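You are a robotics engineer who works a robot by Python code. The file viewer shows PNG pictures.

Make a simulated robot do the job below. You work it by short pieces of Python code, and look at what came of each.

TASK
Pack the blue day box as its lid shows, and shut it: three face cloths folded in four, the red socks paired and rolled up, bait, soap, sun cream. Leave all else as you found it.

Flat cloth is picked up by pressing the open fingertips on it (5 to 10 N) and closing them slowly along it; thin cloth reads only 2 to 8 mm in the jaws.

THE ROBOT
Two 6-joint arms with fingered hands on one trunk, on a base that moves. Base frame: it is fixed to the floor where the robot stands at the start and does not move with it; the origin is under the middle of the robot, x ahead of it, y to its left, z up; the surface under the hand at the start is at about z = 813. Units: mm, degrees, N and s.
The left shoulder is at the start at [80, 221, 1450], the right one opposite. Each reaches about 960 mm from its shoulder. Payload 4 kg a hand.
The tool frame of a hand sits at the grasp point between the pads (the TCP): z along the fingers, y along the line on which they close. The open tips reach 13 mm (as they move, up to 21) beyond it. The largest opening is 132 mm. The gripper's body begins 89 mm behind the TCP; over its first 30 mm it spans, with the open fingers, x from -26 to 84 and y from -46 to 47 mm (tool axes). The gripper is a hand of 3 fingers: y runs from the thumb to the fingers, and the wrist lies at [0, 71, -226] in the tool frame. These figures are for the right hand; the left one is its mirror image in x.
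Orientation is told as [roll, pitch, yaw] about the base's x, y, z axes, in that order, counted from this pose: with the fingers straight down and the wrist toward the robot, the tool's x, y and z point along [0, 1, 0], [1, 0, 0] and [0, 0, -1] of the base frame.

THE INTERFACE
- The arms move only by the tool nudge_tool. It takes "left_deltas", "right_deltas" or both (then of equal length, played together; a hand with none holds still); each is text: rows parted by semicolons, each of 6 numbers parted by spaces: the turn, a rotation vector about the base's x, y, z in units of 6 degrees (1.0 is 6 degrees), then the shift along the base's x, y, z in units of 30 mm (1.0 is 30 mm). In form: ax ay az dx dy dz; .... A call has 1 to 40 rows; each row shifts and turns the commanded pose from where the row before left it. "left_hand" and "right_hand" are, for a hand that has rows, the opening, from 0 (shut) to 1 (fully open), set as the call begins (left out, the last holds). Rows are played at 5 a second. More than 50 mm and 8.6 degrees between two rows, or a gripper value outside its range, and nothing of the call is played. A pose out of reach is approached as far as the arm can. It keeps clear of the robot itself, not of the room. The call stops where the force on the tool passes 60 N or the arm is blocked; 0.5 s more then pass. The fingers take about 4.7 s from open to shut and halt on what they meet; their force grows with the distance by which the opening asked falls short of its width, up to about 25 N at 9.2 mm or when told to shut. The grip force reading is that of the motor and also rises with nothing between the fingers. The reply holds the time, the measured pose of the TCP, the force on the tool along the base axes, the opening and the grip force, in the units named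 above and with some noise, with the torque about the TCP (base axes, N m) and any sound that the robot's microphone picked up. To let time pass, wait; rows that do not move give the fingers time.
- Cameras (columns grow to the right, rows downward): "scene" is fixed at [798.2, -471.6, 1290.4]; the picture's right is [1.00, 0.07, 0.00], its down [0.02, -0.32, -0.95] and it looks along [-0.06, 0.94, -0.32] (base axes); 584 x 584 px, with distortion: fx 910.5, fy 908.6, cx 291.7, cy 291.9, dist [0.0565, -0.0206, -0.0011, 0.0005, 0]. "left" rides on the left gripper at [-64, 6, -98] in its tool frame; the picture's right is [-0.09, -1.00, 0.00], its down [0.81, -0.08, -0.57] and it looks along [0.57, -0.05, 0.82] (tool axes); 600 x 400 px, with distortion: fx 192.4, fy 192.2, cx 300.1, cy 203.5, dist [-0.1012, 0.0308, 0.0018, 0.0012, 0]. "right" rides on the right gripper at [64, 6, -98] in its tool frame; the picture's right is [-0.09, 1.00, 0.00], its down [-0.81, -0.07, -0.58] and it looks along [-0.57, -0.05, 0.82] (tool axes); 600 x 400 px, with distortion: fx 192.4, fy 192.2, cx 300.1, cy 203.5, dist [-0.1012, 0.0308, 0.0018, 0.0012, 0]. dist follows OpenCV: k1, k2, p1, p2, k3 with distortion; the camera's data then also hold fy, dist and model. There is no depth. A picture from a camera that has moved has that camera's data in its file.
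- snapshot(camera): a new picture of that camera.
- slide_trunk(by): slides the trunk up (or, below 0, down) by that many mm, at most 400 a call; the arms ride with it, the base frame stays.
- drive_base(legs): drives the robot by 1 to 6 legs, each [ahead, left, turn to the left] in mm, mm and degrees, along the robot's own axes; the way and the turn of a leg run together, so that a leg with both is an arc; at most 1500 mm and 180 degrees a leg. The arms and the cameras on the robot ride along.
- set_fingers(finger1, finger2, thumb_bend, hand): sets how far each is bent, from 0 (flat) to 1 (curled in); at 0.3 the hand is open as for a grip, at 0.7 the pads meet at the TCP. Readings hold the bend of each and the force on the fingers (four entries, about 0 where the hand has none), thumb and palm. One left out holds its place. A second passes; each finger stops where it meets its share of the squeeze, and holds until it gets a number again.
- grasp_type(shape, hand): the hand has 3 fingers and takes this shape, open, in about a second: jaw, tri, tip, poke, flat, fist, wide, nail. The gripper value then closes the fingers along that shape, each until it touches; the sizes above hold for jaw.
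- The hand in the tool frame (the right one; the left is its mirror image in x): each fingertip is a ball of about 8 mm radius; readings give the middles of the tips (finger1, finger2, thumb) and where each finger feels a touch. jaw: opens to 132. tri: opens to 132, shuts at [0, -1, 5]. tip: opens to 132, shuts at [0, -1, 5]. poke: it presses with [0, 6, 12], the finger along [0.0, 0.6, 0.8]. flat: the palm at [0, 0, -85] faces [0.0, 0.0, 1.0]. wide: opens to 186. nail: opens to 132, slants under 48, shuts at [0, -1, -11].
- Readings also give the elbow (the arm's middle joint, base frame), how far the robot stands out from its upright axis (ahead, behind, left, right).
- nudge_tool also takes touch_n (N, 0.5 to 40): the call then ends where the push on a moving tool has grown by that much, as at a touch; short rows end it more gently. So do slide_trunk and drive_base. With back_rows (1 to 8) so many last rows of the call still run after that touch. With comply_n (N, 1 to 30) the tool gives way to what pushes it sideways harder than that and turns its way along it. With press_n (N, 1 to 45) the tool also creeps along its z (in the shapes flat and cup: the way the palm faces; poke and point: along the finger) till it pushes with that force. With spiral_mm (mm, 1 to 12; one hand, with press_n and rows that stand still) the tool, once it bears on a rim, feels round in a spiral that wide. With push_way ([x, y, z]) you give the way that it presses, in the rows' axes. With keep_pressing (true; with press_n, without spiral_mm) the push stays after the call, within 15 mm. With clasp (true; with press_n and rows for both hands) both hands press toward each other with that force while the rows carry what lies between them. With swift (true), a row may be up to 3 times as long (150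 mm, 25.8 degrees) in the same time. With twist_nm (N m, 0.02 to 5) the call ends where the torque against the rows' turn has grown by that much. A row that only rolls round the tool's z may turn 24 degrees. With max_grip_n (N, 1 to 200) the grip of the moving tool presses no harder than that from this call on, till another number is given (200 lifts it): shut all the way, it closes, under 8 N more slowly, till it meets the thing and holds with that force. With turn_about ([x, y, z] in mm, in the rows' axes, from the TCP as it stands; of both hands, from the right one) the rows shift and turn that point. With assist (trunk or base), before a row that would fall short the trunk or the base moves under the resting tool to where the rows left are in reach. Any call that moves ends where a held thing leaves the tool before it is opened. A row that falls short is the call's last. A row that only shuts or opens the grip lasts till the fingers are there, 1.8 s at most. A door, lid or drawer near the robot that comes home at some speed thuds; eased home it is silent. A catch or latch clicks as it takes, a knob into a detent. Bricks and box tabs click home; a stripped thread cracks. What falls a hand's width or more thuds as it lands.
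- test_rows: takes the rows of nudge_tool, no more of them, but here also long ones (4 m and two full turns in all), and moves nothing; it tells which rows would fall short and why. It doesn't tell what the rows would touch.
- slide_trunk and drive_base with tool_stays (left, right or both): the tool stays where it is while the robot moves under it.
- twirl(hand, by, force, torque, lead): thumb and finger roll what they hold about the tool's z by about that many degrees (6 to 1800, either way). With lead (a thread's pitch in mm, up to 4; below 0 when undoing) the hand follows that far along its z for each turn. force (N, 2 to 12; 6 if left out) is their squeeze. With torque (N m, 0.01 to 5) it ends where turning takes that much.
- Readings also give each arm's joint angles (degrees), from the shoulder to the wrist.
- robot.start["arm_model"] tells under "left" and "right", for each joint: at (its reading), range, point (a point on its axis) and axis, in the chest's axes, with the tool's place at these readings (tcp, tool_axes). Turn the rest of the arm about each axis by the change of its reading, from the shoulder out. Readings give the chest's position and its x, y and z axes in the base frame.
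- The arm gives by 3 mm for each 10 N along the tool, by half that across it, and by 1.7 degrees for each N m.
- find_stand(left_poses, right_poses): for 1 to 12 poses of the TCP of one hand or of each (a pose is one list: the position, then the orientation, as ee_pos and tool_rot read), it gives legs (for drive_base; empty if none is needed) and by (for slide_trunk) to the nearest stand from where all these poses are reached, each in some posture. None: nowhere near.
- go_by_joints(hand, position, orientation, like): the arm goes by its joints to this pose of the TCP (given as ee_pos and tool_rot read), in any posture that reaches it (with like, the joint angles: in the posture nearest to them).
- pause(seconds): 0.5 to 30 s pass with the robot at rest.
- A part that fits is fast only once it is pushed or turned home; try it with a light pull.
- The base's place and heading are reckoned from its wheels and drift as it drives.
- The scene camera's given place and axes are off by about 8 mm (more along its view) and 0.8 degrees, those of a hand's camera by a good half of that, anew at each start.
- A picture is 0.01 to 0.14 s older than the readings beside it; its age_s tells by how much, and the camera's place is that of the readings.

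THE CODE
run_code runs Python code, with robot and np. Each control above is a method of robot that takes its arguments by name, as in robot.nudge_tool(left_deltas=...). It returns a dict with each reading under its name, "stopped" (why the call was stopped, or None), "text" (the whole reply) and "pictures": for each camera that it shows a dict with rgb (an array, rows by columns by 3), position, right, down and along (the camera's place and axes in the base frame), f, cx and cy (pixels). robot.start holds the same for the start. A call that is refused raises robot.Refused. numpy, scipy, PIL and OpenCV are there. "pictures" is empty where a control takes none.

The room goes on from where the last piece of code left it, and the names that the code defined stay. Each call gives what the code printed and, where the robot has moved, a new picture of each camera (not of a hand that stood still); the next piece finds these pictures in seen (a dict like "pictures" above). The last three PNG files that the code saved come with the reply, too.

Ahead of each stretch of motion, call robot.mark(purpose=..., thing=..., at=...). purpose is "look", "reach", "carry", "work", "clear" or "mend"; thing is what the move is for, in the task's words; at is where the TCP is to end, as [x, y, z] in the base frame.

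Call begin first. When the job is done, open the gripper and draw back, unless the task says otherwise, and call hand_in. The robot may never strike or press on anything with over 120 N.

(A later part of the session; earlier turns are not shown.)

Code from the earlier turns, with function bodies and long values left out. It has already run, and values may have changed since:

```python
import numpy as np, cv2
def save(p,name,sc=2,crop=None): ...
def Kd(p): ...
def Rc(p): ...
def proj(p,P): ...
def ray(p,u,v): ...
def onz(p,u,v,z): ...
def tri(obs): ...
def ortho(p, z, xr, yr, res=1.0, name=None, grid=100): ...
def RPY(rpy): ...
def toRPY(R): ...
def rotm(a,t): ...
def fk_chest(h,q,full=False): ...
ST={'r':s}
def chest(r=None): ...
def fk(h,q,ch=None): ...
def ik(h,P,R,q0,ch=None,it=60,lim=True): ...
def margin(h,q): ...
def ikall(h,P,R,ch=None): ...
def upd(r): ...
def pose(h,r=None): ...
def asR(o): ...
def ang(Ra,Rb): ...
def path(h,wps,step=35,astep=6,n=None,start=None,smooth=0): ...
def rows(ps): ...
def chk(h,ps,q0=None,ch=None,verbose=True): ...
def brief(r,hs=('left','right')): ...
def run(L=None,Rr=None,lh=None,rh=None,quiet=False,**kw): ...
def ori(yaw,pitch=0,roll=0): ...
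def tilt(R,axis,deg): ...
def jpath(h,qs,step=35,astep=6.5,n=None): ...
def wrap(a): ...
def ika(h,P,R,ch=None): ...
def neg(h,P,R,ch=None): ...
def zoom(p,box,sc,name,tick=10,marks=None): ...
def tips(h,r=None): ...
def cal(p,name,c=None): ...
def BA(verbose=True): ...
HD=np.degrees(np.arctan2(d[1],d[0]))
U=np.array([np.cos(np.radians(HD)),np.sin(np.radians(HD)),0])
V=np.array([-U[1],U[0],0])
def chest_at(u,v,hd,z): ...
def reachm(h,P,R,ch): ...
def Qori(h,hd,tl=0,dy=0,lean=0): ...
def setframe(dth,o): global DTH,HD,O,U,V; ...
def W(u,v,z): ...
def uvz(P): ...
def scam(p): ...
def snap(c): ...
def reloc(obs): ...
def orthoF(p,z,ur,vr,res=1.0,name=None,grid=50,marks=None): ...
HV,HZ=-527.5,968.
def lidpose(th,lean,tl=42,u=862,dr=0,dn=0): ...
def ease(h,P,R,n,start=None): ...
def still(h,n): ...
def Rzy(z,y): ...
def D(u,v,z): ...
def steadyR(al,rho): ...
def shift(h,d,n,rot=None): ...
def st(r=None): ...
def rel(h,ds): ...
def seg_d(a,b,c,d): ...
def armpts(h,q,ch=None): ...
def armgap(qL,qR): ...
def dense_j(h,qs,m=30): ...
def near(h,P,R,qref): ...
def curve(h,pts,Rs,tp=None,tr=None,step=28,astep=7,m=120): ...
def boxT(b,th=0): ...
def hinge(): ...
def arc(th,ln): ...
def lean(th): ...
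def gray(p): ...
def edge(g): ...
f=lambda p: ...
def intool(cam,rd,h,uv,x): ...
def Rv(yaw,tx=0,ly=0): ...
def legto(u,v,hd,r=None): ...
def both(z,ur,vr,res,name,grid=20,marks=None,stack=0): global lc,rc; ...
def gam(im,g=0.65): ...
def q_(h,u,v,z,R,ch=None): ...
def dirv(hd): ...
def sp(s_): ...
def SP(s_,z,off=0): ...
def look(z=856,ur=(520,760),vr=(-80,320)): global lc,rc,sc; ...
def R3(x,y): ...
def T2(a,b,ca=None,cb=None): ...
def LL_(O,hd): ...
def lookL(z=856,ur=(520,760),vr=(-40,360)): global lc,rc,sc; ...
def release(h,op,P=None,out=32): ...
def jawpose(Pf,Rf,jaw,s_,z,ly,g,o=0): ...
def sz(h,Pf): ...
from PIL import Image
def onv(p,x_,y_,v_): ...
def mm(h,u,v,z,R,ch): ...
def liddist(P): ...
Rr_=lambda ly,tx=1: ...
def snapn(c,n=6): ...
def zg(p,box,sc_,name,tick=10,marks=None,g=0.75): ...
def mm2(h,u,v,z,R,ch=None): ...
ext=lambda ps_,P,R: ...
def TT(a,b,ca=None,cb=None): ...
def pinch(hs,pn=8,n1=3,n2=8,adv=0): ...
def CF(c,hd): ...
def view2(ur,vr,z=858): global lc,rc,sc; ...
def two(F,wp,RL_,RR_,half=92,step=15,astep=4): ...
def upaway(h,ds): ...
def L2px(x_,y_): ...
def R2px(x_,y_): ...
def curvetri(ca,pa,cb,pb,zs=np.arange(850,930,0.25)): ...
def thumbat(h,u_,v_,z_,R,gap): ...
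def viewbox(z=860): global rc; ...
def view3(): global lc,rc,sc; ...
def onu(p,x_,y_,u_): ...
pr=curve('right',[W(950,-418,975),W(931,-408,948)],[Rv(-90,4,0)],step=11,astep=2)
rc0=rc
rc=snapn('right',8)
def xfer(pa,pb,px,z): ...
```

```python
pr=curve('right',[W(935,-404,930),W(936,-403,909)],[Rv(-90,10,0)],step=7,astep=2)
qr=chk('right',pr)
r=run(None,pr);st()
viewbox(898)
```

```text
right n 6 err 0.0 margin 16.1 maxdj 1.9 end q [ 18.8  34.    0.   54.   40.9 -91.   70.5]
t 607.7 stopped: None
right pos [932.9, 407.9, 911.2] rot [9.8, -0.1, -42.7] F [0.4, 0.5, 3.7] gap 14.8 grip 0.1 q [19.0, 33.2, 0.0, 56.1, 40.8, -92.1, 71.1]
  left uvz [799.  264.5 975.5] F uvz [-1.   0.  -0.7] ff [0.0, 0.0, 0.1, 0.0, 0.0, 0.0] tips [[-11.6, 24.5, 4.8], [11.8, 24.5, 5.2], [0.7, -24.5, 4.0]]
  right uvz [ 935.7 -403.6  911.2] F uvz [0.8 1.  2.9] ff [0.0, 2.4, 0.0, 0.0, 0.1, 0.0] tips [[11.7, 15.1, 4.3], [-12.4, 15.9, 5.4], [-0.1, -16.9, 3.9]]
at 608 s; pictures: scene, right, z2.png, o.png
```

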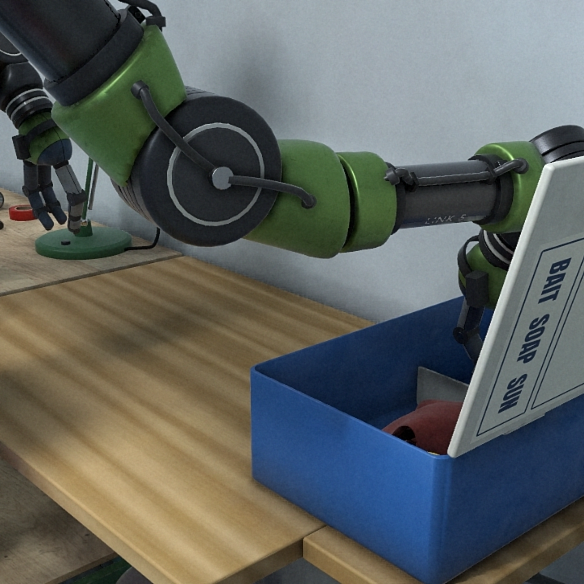

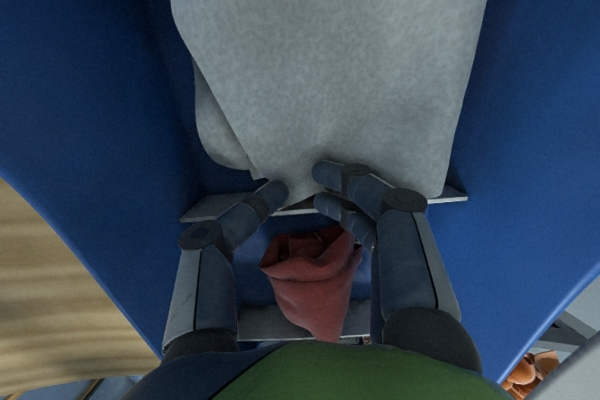

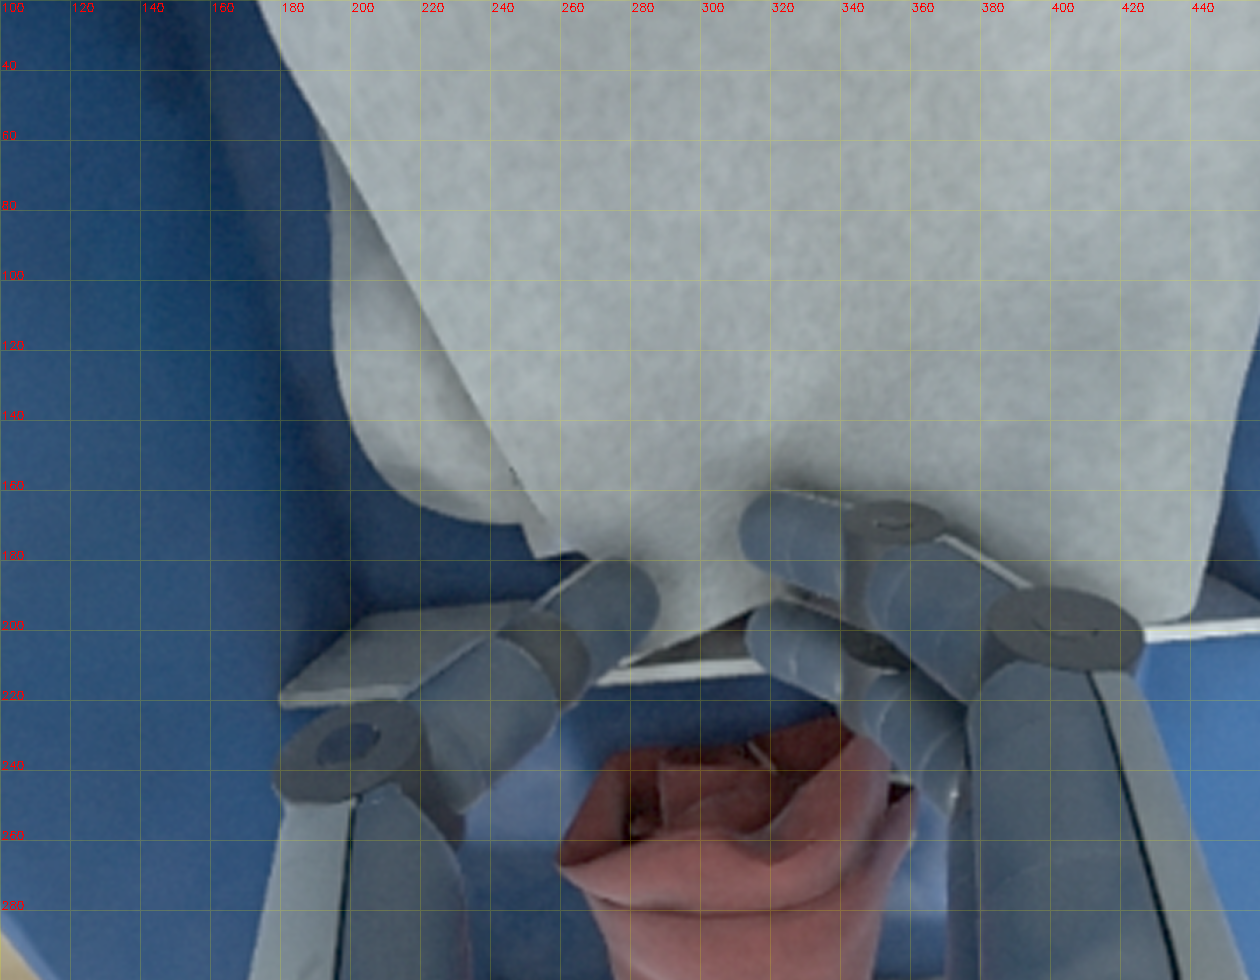

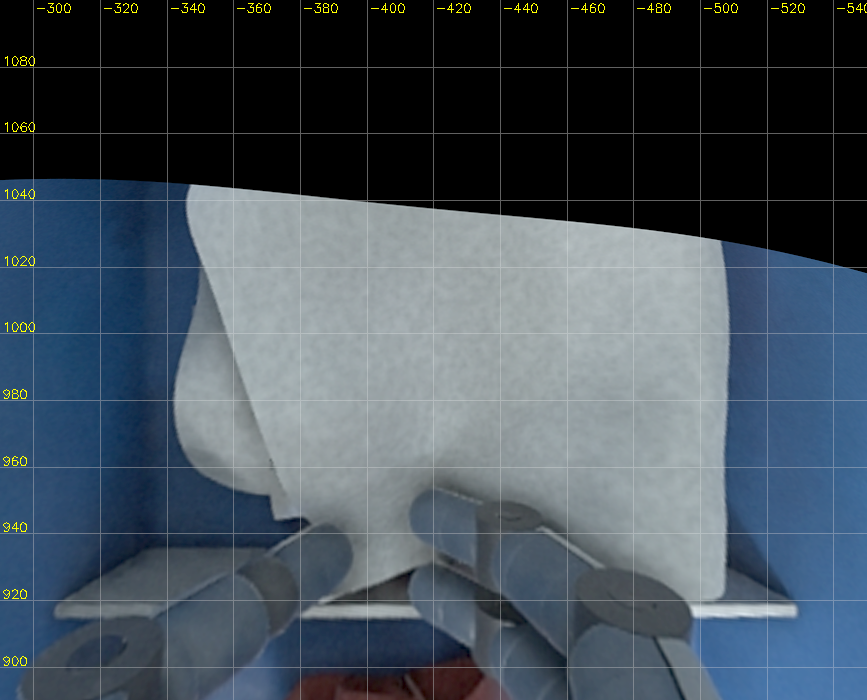

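```python
P,R=pose('right')
ps=[(P,R),(P+D(4,0,1),R),(P+D(6,0,0),R)]
r=run(None,ps,quiet=True)
P,R=pose('right');print(uvz(P))
ps=shift('right',W(941,-402,906)-P,6)
r=run(None,ps,rh=0.0);st()
viewbox(900)
```

```text
[ 941.3 -403.5  909.4]
t 611.4 stopped: None
right pos [935.5, 412.8, 905.5] rot [10.1, 0.2, -42.8] F [0.7, -0.5, 0.7] gap 0.0 grip 24.7 q [18.8, 34.2, 0.0, 53.3, 41.2, -90.6, 70.1]
  left uvz [799.3 264.4 975.5] F uvz [-0.8  0.2 -0.9] ff [0.1, 0.1, 0.1, 0.0, 0.1, 0.0] tips [[-11.6, 24.5, 4.8], [11.8, 24.5, 5.2], [0.7, -24.5, 4.0]]
  right uvz [ 941.1 -402.2  905.5] F uvz [ 0.3  0.1 -0.1] ff [0.1, 0.1, 0.1, 0.1, 0.1, 0.0] tips [[12.1, 0.9, 4.1], [-12.9, -1.5, 4.1], [0.0, 0.1, 1.9]]
at 613 s; pictures: scene, right, z2.png, o.png
```

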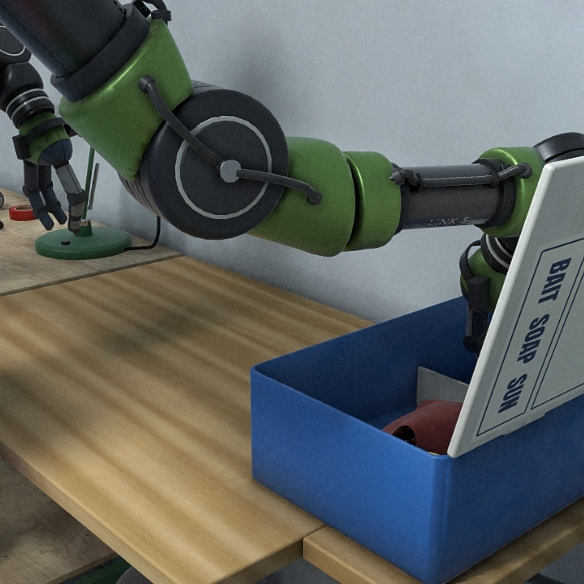

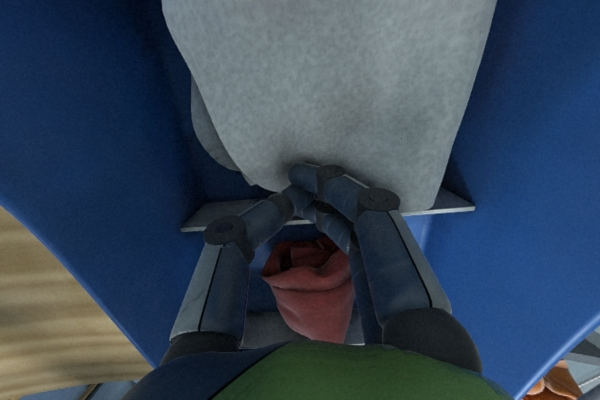

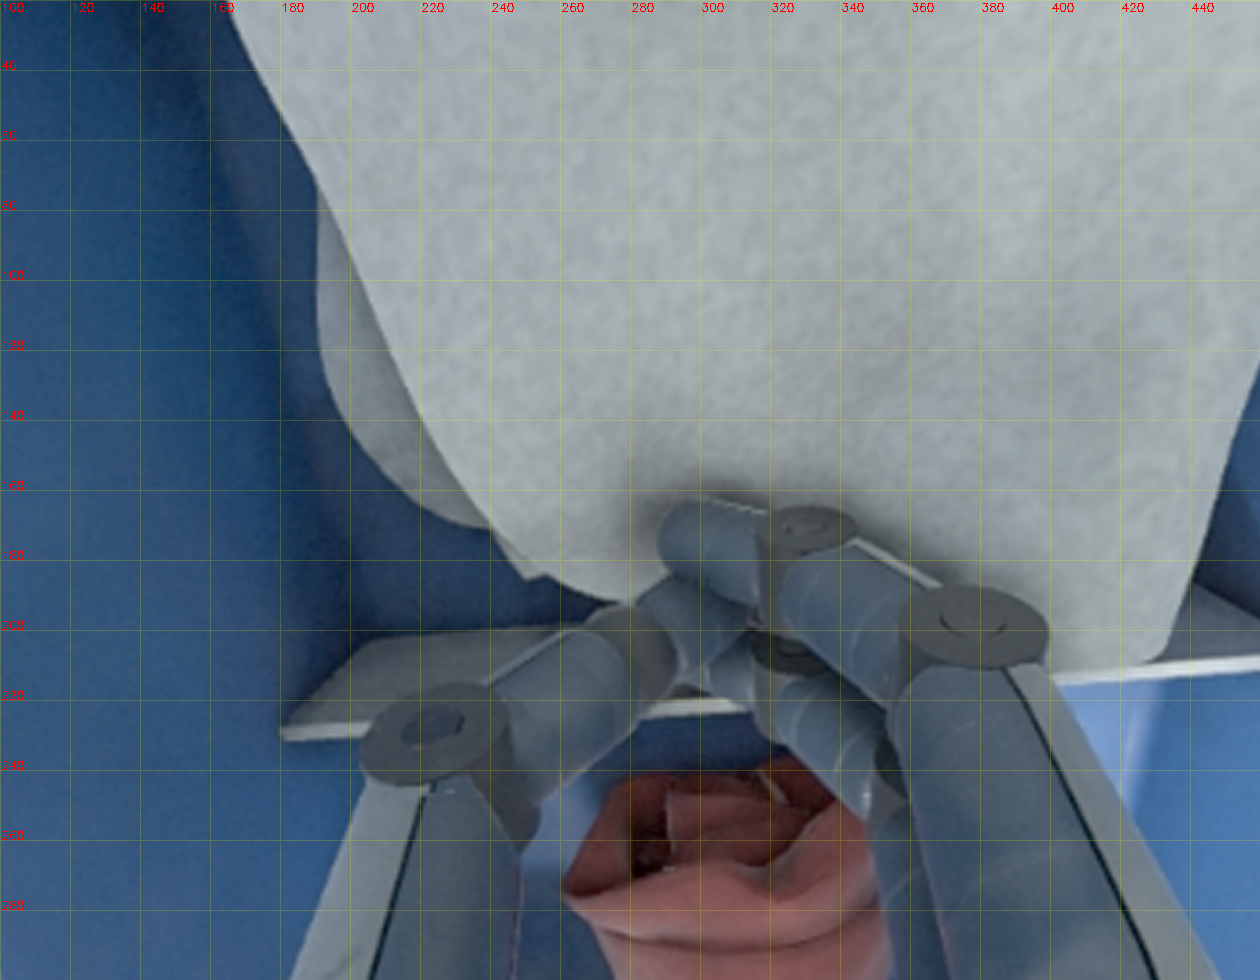

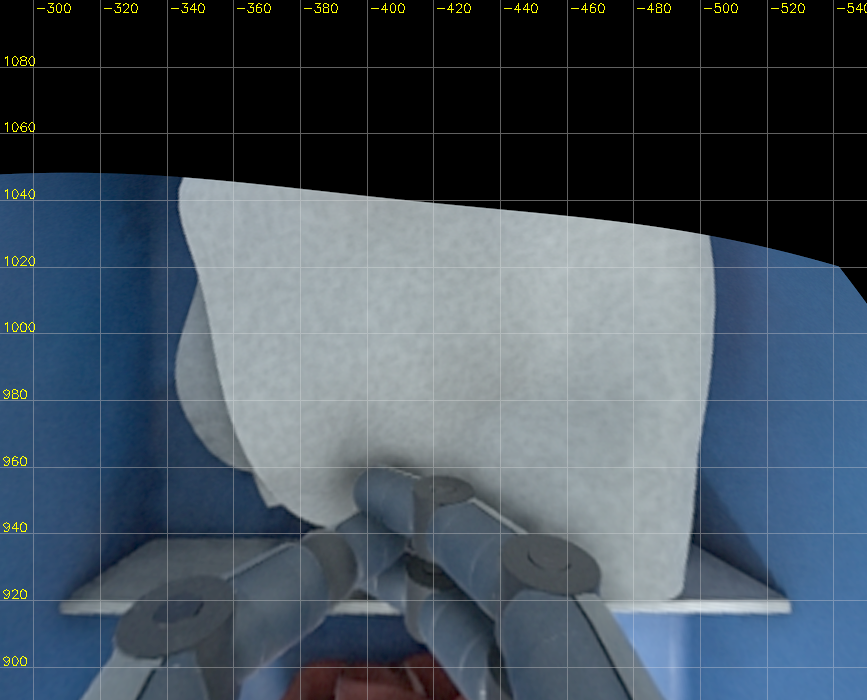

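```python
P,R=pose('right')
ps=path('right',[(W(948,-386,906),R)],step=4.5)
r=run(None,ps);st()
viewbox(900)
```

```text
t 616.6 stopped: None
right pos [928.7, 428.9, 905.2] rot [10.0, 0.2, -42.8] F [-0.3, -1.5, -0.4] gap 0.0 grip 25.1 q [17.1, 34.9, 0.0, 52.1, 41.2, -89.1, 71.0]
  left uvz [799.4 264.3 975.5] F uvz [-0.8  0.3 -0.7] ff [0.0, 0.0, 0.1, 0.1, 0.0, 0.0] tips [[-11.6, 24.5, 4.8], [11.8, 24.5, 5.2], [0.7, -24.5, 4.0]]
  right uvz [ 948.3 -386.3  905.2] F uvz [-1.1  0.2 -1.2] ff [0.0, 0.1, 0.0, 0.0, 0.1, 0.0] tips [[12.1, 0.9, 4.1], [-12.9, -1.5, 4.1], [0.0, 0.1, 1.9]]
at 619 s; pictures: scene, right, z2.png, o.png
```

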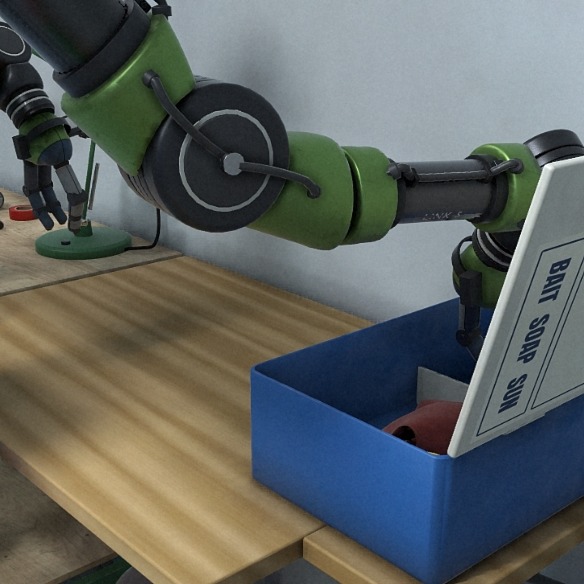

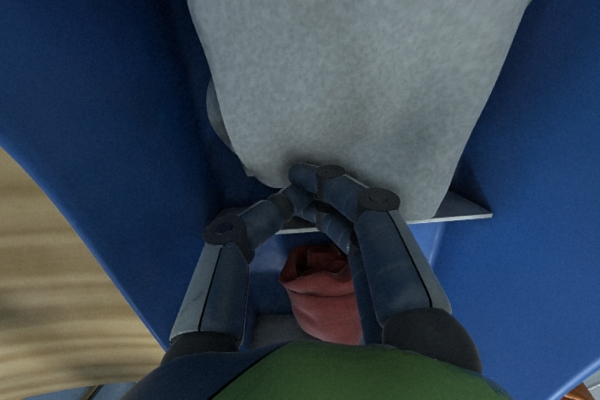

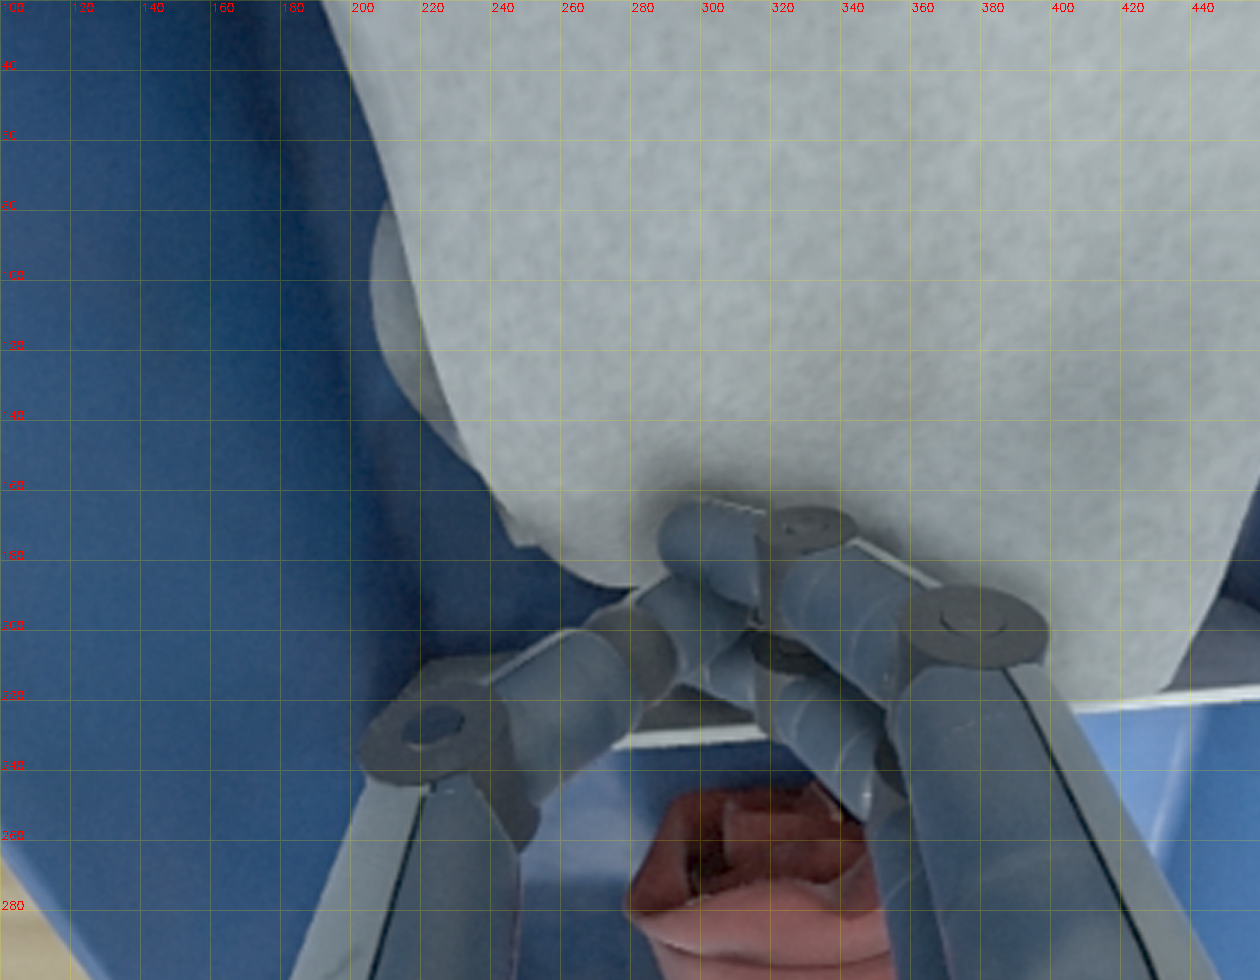

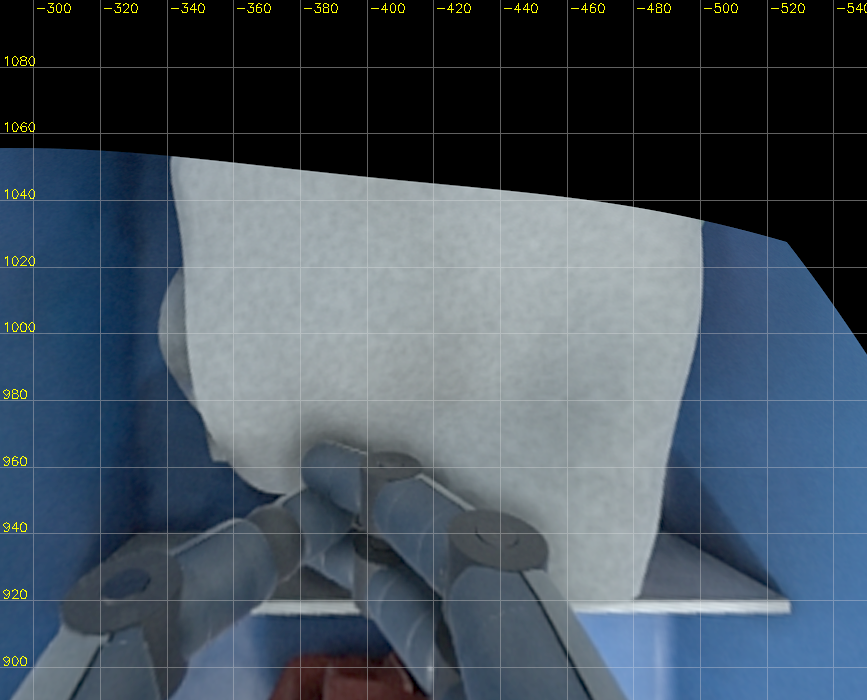

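```python
robot.mark(purpose='clear',thing='white face cloth',at=W(930,-335,1000).round().tolist())
pr=curve('right',[W(949,-385,918),W(948,-380,945),W(942,-362,980),W(932,-335,1003)],[Rv(-90,10,0),Rv(-92,16,0)],step=11,astep=2)
qr=chk('right',pr)
r=run(None,pr,rh=0.22);st()
rc=snapn('right',8)
zg(rc,(220,30,480,240),5,'z2.png',tick=10,g=0.55)
a=orthoF(rc,905,(890,1100),(-550,-290),0.3,None,20);Image.fromarray((255*(a/255.)**0.6).astype(np.uint8)).save('o.png')
```

```text
right n 11 err 0.0 margin 18.6 maxdj 3.6 end q [ 12.4  26.4   0.   81.3  41.8 -95.8  86. ]
t 622.1 stopped: None
right pos [879.5, 451.8, 1003.7] rot [15.9, 0.0, -44.4] F [0.1, 0.3, -0.3] gap 29.0 grip 0.0 q [12.6, 25.9, 0.0, 82.6, 42.1, -96.7, 86.1]
  left uvz [799.3 264.7 975.4] F uvz [-0.8  0.1 -0.7] ff [0.0, 0.0, 0.0, 0.0, 0.0, 0.0] tips [[-11.6, 24.5, 4.8], [11.8, 24.5, 5.2], [0.7, -24.5, 4.0]]
  right uvz [ 931.7 -334.6 1003.7] F uvz [ 0.5  1.1 -1.1] ff [0.0, 0.1, 0.0, 0.0, 0.0, 0.0] tips [[12.3, 22.8, 5.9], [-12.0, 21.7, 5.4], [-0.4, -22.7, 4.4]]
at 622 s; pictures: scene, right, z2.png, o.png
```

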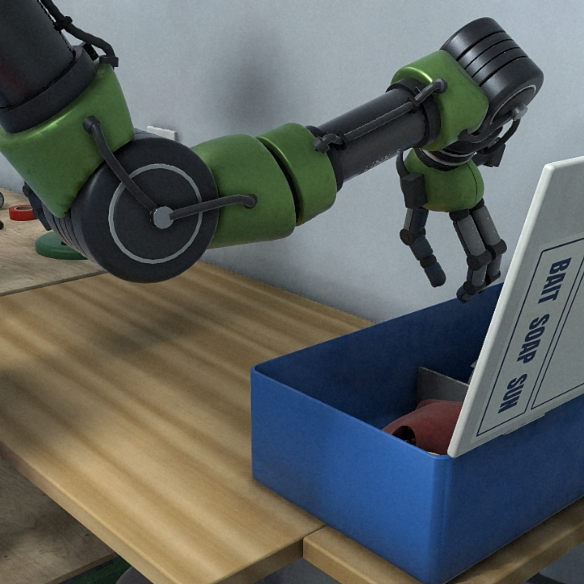

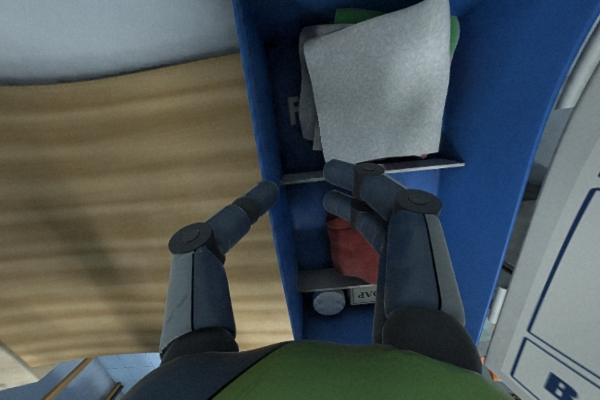

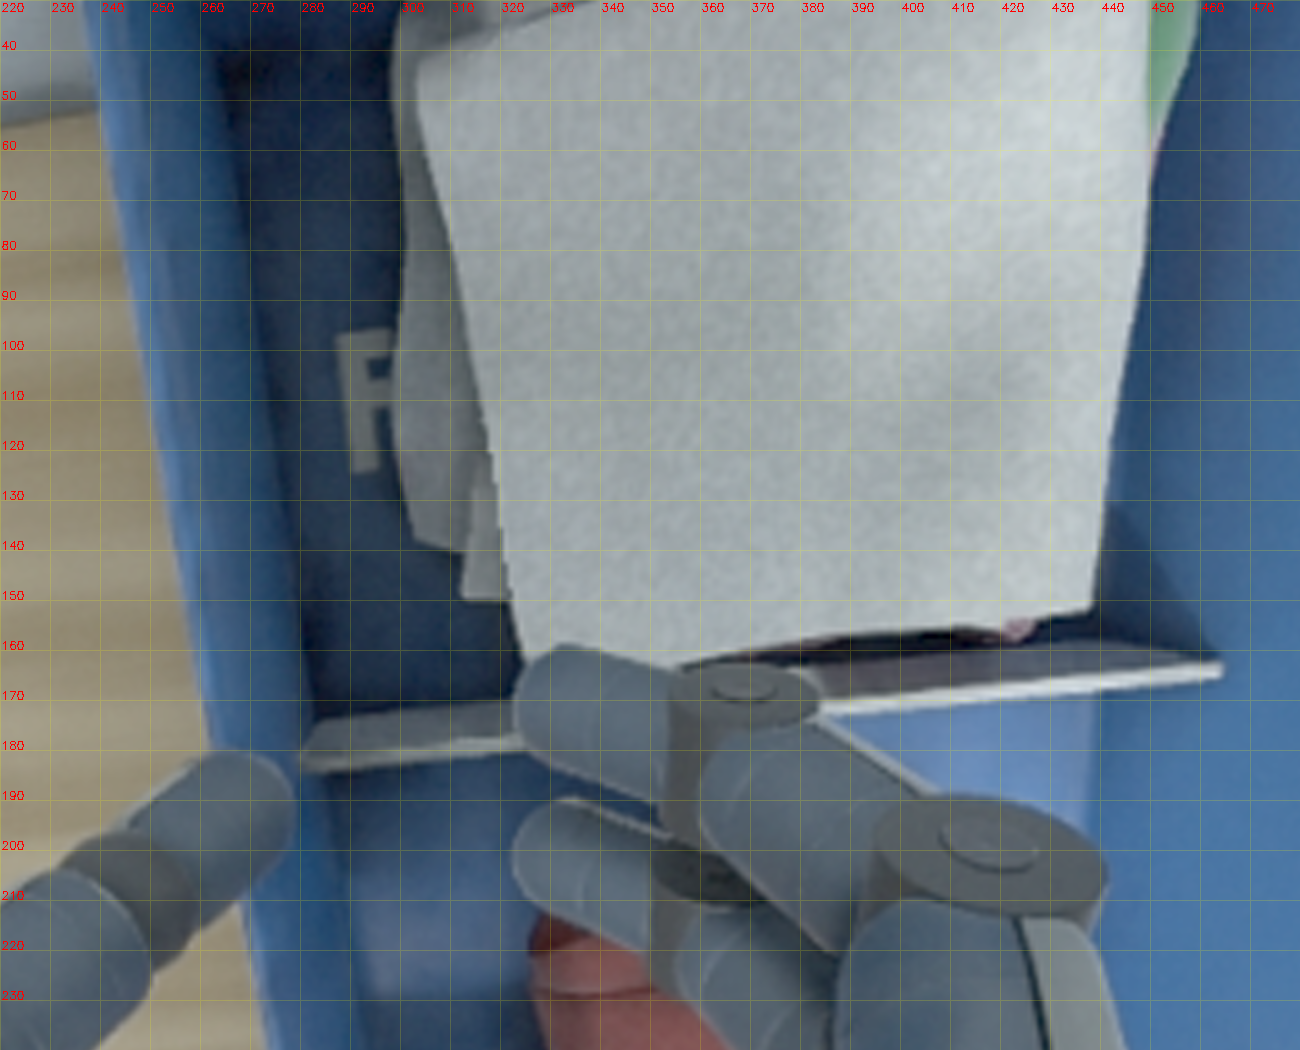

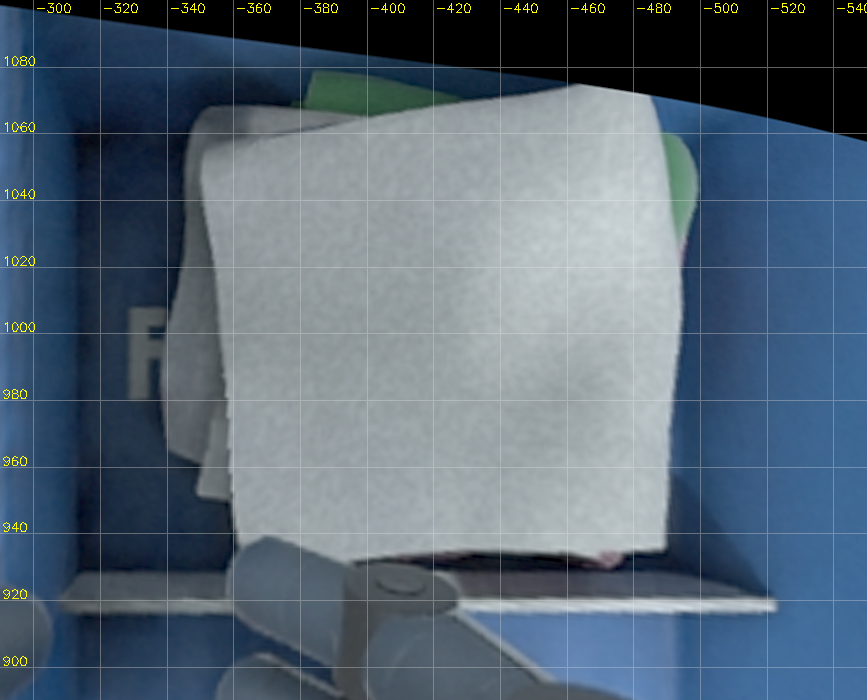

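```python
print(HV,HZ)
for th,le in [(105,66),(90,53),(60,33),(30,12),(8,0),(0,0)]:
    P,R=lidpose(th,le);q=neg('right',P,R,None)
    print(th,uvz(P).round(0),None if q is None else (np.round(q),round(margin('right',q))))
print(ST['r']['right_joint angles'])
sc=snapn('scene',4);zg(sc,(380,120,584,500),4,'z3.png',tick=20)
```

```text
-527.5 968.0
105 [ 862. -616. 1159.] (array([  55.,   39.,    0.,   50.,  112., -108.,   79.]), 7)
90 [ 862. -564. 1176.] (array([  52.,   31.,    0.,   74.,  104., -103.,   84.]), 12)
60 [ 862. -455. 1166.] (array([ 41.,  19.,   0., 101.,  87., -99.,  85.]), 16)
30 [ 862. -366. 1103.] (array([ 25.,   9.,   0., 113.,  62., -93.,  77.]), 22)
8 [ 862. -327. 1033.] (array([ 15.,   3.,   0., 111.,  48., -84.,  70.]), 31)
0 [ 862. -320. 1004.] (array([ 14.,   1.,   0., 108.,  48., -80.,  67.]), 35)
[12.6, 25.9, 0.0, 82.6, 42.1, -96.7, 86.1]
at 622 s; pictures: z3.png
```

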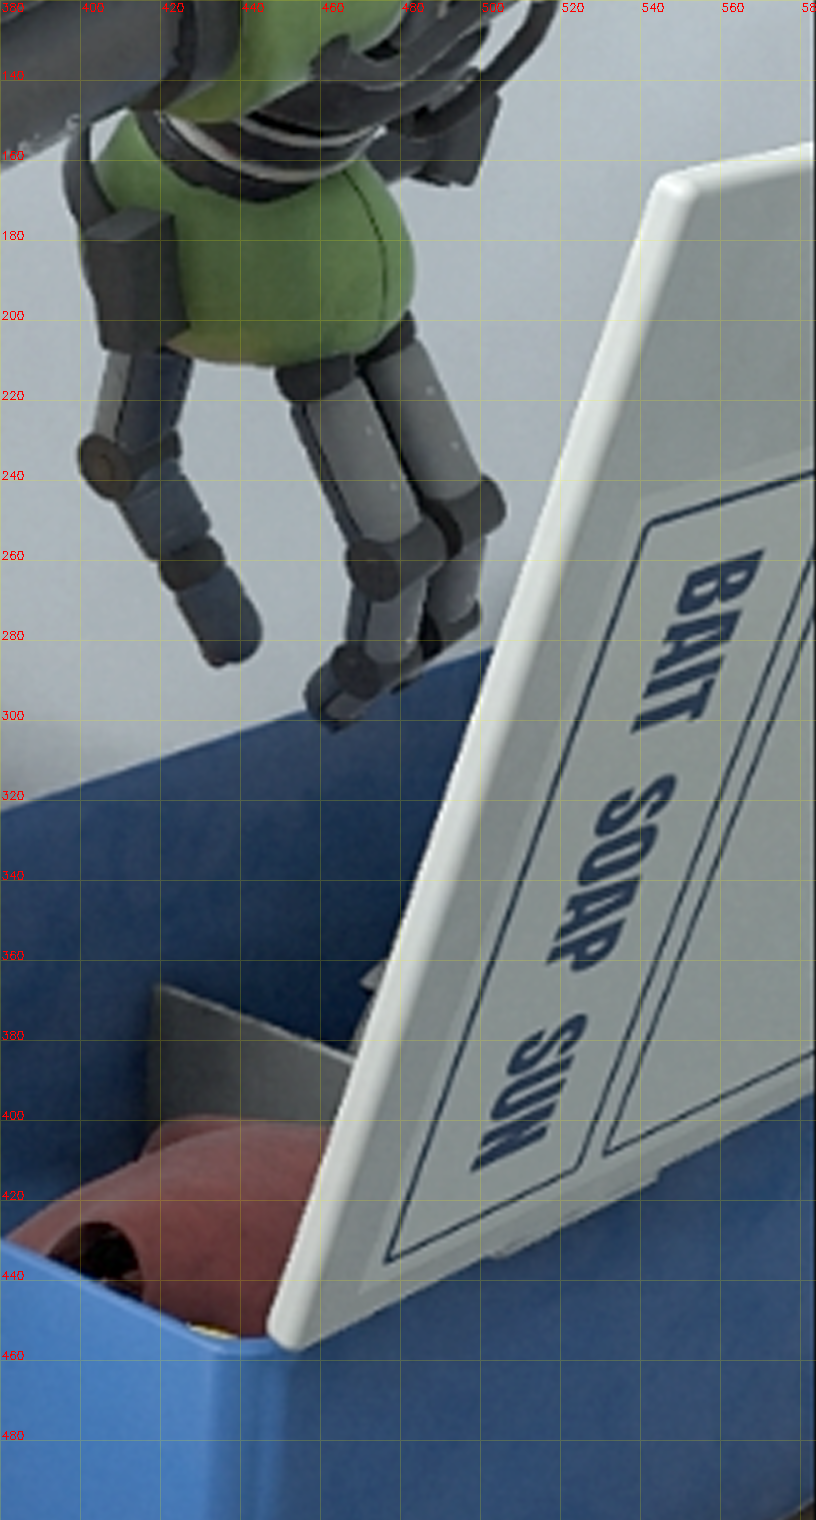

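```python
HP=[((12,24,5),9),((-12,24,5),9),((0,-24,5),9),((14,46,-22),12),((-14,46,-22),12),((0,-46,-24),12),((14,54,-50),14),((-14,54,-50),14),((0,-56,-50),14),((0,0,-112),50),((66,6,-100),24),((0,35,-170),45),((0,71,-226),55)]
def clr(P,R,q):
    d=[liddist(P+R@np.array(p,float))-r_-6 for p,r_ in HP]
    a=armpts('right',q);d2=min(liddist(a['el']*(1-t)+a['wr']*t) for t in np.linspace(0,1,12))-55
    wall=min(1080-uvz(P+R@np.array(p,float))[0]-r_ for p,r_ in HP)
    return round(min(d)),int(np.argmin(d)),round(d2),round(wall)
Pg,Rg=lidpose(105,66)
Pp=Pg-Rg[:,2]*38
print(uvz(Pp))
Rl=lambda le,tl:rotm(U,le)@rotm(-V,tl)@ori(HD-90)
wpl=[W(912,-352,1075),W(880,-425,1180),W(850,-520,1238),W(832,-605,1238),W(826,-650,1200),Pp]
pr=curve('right',wpl,[Rl(8,28),Rl(25,38),Rl(45,42),Rl(60,42),Rl(66,42),Rg],step=22,astep=4)
tp=None
qr=chk('right',pr)
for (P,R),q in zip(pr,qr):print(uvz(P).round(0),np.round(q),round(margin('right',q)),clr(P,R,q))
print(clr(Pg,Rg,neg('right',Pg,Rg)))
```

```text
[ 836.6 -641.8 1170.6]
right n 26 err 0.0 margin 4.6 maxdj 6.2 end q [  58.6   40.5    0.    49.9  112.4 -110.4   81.7]
[ 932. -335. 1004.] [ 12.  27.   0.  81.  42. -96.  86.] 19 (124, 12, 130, 88)
[ 927. -339. 1024.] [ 14.  25.   0.  86.  45. -97.  86.] 18 (117, 12, 123, 99)
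[ 922. -343. 1045.] [ 16.  23.   0.  91.  48. -98.  86.] 17 (109, 12, 116, 111)
[ 916. -349. 1065.] [ 17.  22.   0.  95.  51. -99.  85.] 16 (103, 12, 109, 123)
[ 909. -355. 1084.] [ 20.  21.   0.  99.  55. -99.  85.] 16 (95, 12, 102, 136)
[ 905. -362. 1098.] [ 22.  20.   0. 100.  59. -99.  86.] 16 (85, 12, 91, 145)
[ 900. -370. 1112.] [ 24.  20.   0. 102.  63. -99.  86.] 16 (75, 12, 80, 153)
[ 897. -379. 1127.] [ 27.  20.   0. 103.  68. -98.  86.] 17 (65, 12, 69, 161)
[ 893. -389. 1140.] [ 29.  20.   0. 103.  72. -98.  87.] 17 (56, 12, 58, 166)
[ 889. -399. 1153.] [ 31.  20.   0. 103.  76. -97.  87.] 18 (48, 12, 47, 169)
[ 886. -410. 1165.] [ 34.  20.   0. 103.  80. -97.  88.] 18 (42, 12, 36, 173)
[ 882. -421. 1176.] [ 36.  20.   0. 102.  84. -97.  89.] 18 (38, 12, 26, 177)
[ 878. -431. 1186.] [ 38.  21.   0. 101.  88. -96.  90.] 19 (36, 12, 17, 181)
[ 873. -443. 1197.] [ 40.  21.   0. 100.  92. -96.  91.] 19 (37, 12, 11, 185)
[ 869. -456. 1208.] [ 42.  22.   0.  98.  96. -95.  93.] 20 (39, 11, 7, 190)
[ 864. -472. 1220.] [ 44.  23.   0.  97. 100. -96.  94.] 19 (30, 6, 9, 195)
[ 858. -490. 1231.] [ 46.  25.   0.  94. 104. -96.  96.] 19 (21, 6, 14, 200)
[ 853. -510. 1237.] [ 49.  26.   0.  91. 107. -96.  97.] 19 (13, 7, 19, 206)
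[ 848. -530. 1238.] [ 51.  27.   0.  87. 111. -97.  97.] 18 (1, 7, 25, 211)
[ 843. -551. 1238.] [ 53.  29.   0.  83. 112. -98.  97.] 17 (0, 4, 36, 216)
[ 838. -572. 1238.] [  54.   31.    0.   79.  114. -100.   97.] 15 (3, 4, 47, 221)
[ 834. -593. 1238.] [  56.   33.    0.   75.  115. -102.   96.] 13 (13, 1, 58, 225)
[ 831. -614. 1236.] [  58.   35.    0.   70.  116. -103.   95.] 12 (22, 1, 69, 228)
[ 828. -632. 1226.] [  59.   38.    0.   64.  116. -106.   93.] 9 (33, 1, 77, 231)
[ 826. -647. 1210.] [  60.   40.    0.   58.  115. -108.   89.] 7 (45, 1, 83, 233)
[ 828. -649. 1189.] [  60.   40.    0.   53.  114. -110.   85.] 5 (41, 2, 82, 231)
[ 837. -642. 1171.] [  59.   40.    0.   50.  112. -110.   82.] 5 (29, 2, 74, 222)
(3, 2, 48, 197)
at 622 s; pictures: none, as the robot has not moved
```

```python
wpl=[W(912,-345,1100),W(882,-400,1215),W(850,-505,1272),W(832,-600,1262),W(826,-650,1212),Pp]
pr=curve('right',wpl,[Rl(6,28),Rl(22,38),Rl(43,42),Rl(59,42),Rl(66,42),Rg],step=24,astep=4.5)
qr=chk('right',pr)
for (P,R),q in zip(pr,qr):print(uvz(P).round(0),np.round(q),round(margin('right',q)),clr(P,R,q))
t=robot.test_rows(right_deltas=rows(pr));print(t['text'][:400])
```

```text
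right n 25 err 0.0 margin 4.6 maxdj 6.2 end q [  58.6   40.5    0.    49.9  112.4 -110.4   81.7]
[ 932. -335. 1004.] [ 12.  27.   0.  81.  42. -96.  86.] 19 (124, 12, 130, 88)
[ 927. -335. 1027.] [ 13.  25.   0.  87.  44. -97.  86.] 18 (123, 12, 129, 99)
[ 923. -337. 1051.] [ 14.  24.   0.  92.  47. -98.  87.] 17 (122, 12, 128, 110)
[ 918. -340. 1074.] [ 16.  23.   0.  96.  49. -99.  87.] 16 (121, 12, 127, 121)
[ 913. -344. 1097.] [  17.   22.    0.  100.   52. -100.   87.] 15 (120, 12, 125, 132)
[ 908. -350. 1118.] [  20.   21.    0.  103.   57. -100.   88.] 15 (113, 12, 116, 142)
[ 903. -357. 1140.] [ 22.  21.   0. 105.  62. -99.  90.] 16 (107, 12, 106, 152)
[ 898. -366. 1161.] [ 25.  21.   0. 107.  67. -99.  91.] 16 (102, 12, 96, 160)
[ 893. -376. 1181.] [ 28.  21.   0. 108.  72. -98.  92.] 17 (97, 12, 86, 165)
[ 888. -387. 1198.] [ 30.  22.   0. 108.  76. -97.  94.] 18 (92, 12, 75, 170)
[ 883. -397. 1212.] [ 33.  22.   0. 108.  81. -97.  95.] 18 (87, 12, 65, 175)
[ 878. -409. 1224.] [ 35.  22.   0. 107.  86. -96.  97.] 19 (82, 12, 55, 181)
[ 873. -424. 1237.] [ 38.  23.   0. 106.  91. -95.  98.] 20 (79, 12, 47, 186)
[ 867. -441. 1249.] [ 41.  24.   0. 104.  95. -94.  99.] 21 (76, 6, 40, 191)
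[ 861. -461. 1260.] [ 43.  25.   0. 102.  99. -94. 101.] 21 (67, 6, 36, 197)
[ 856. -483. 1269.] [ 46.  26.   0.  99. 103. -94. 102.] 21 (56, 7, 35, 203)
[ 850. -506. 1272.] [ 48.  28.   0.  95. 107. -95. 102.] 20 (45, 7, 36, 209)
[ 845. -529. 1271.] [ 51.  29.   0.  91. 111. -95. 102.] 20 (35, 7, 40, 214)
[ 840. -552. 1269.] [ 53.  31.   0.  87. 113. -97. 101.] 18 (31, 4, 47, 219)
[ 836. -576. 1267.] [ 55.  32.   0.  82. 114. -99. 100.] 16 (30, 4, 56, 223)
[ 832. -599. 1262.] [  57.   35.    0.   76.  116. -101.   99.] 14 (38, 1, 66, 227)
[ 829. -620. 1252.] [  58.   37.    0.   70.  117. -103.   97.] 12 (38, 1, 74, 230)
[ 827. -638. 1236.] [  59.   39.    0.   64.  116. -106.   94.] 9 (42, 1, 81, 232)
[ 826. -649. 1216.] [  60.   40.    0.   58.  115. -108.   90.] 7 (48, 1, 85, 233)
[ 829. -648. 1192.] [  60.   40.    0.   54.  114. -110.   86.] 5 (42, 2, 82, 230)
[ 837. -642. 1171.] [  59.   40.    0.   50.  112. -110.   82.] 5 (29, 2, 74, 222)
every row is in reach
right fingertips at the last pose, as now bent (base frame): [[1059.0, 173.0, 1151.0], [1036.0, 171.0, 1145.0], [1034.0, 184.0, 1190.0]]
at 622 s; pictures: scene
```

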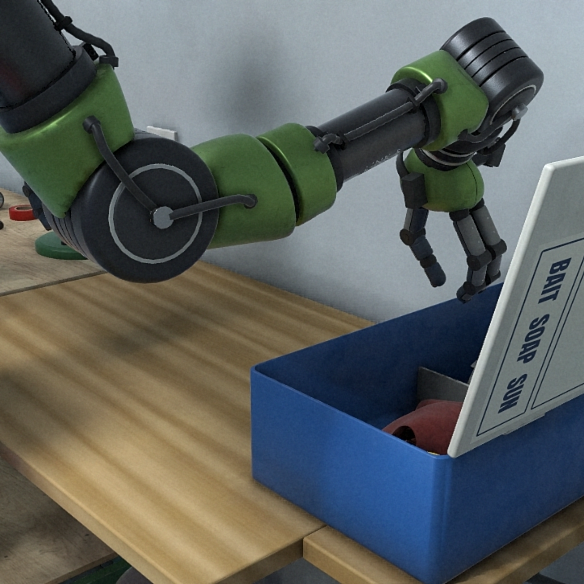

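```python
print(min(liddist(armpts('right',q)['el']) for q in qr))
robot.mark(purpose='reach',thing='lid of the day box',at=Pg.round().tolist())
r=run(None,pr,rh=0.2);st()
rc=snapn('right',4)
mk=[proj(rc,W(u_,-616,1159))[0] for u_ in (825,862,926)]
print(np.round(mk,1))
im=Image.fromarray(gam(rc['rgb'])[40:340,130:470]).resize((1360,1200),Image.LANCZOS)
from PIL import ImageDraw
d_=ImageDraw.Draw(im)
for m_ in mk:
    a_,b_=(m_[0]-130+.5)*4,(m_[1]-40+.5)*4;d_.ellipse([a_-5,b_-5,a_+5,b_+5],outline='red',width=2)
im.save('z2.png')
```

```text
191.87404133885164
t 627.7 stopped: None
right pos [1041.3, 172.8, 1170.2] rot [41.6, 66.0, -43.1] F [-2.0, -2.7, -0.6] gap 27.5 grip 0.1 q [59.0, 40.0, 0.0, 51.1, 112.7, -110.5, 82.5]
  left uvz [799.5 263.5 975.8] F uvz [-0.7  0.3 -1. ] ff [0.0, 0.0, 0.0, 0.1, 0.0, 0.0] tips [[-11.6, 24.5, 4.8], [11.8, 24.5, 5.2], [0.7, -24.5, 4.0]]
  right uvz [ 836.7 -642.9 1170.2] F uvz [-3.2  0.6 -1.4] ff [0.0, 0.0, 0.1, 0.2, 0.0, 0.0] tips [[11.6, 20.8, 4.2], [-12.1, 21.5, 4.6], [0.3, -22.1, 4.1]]
[[301.4 215.4]
 [298.1 169.7]
 [292.9  99.6]]
at 628 s; pictures: scene, right, z2.png
```

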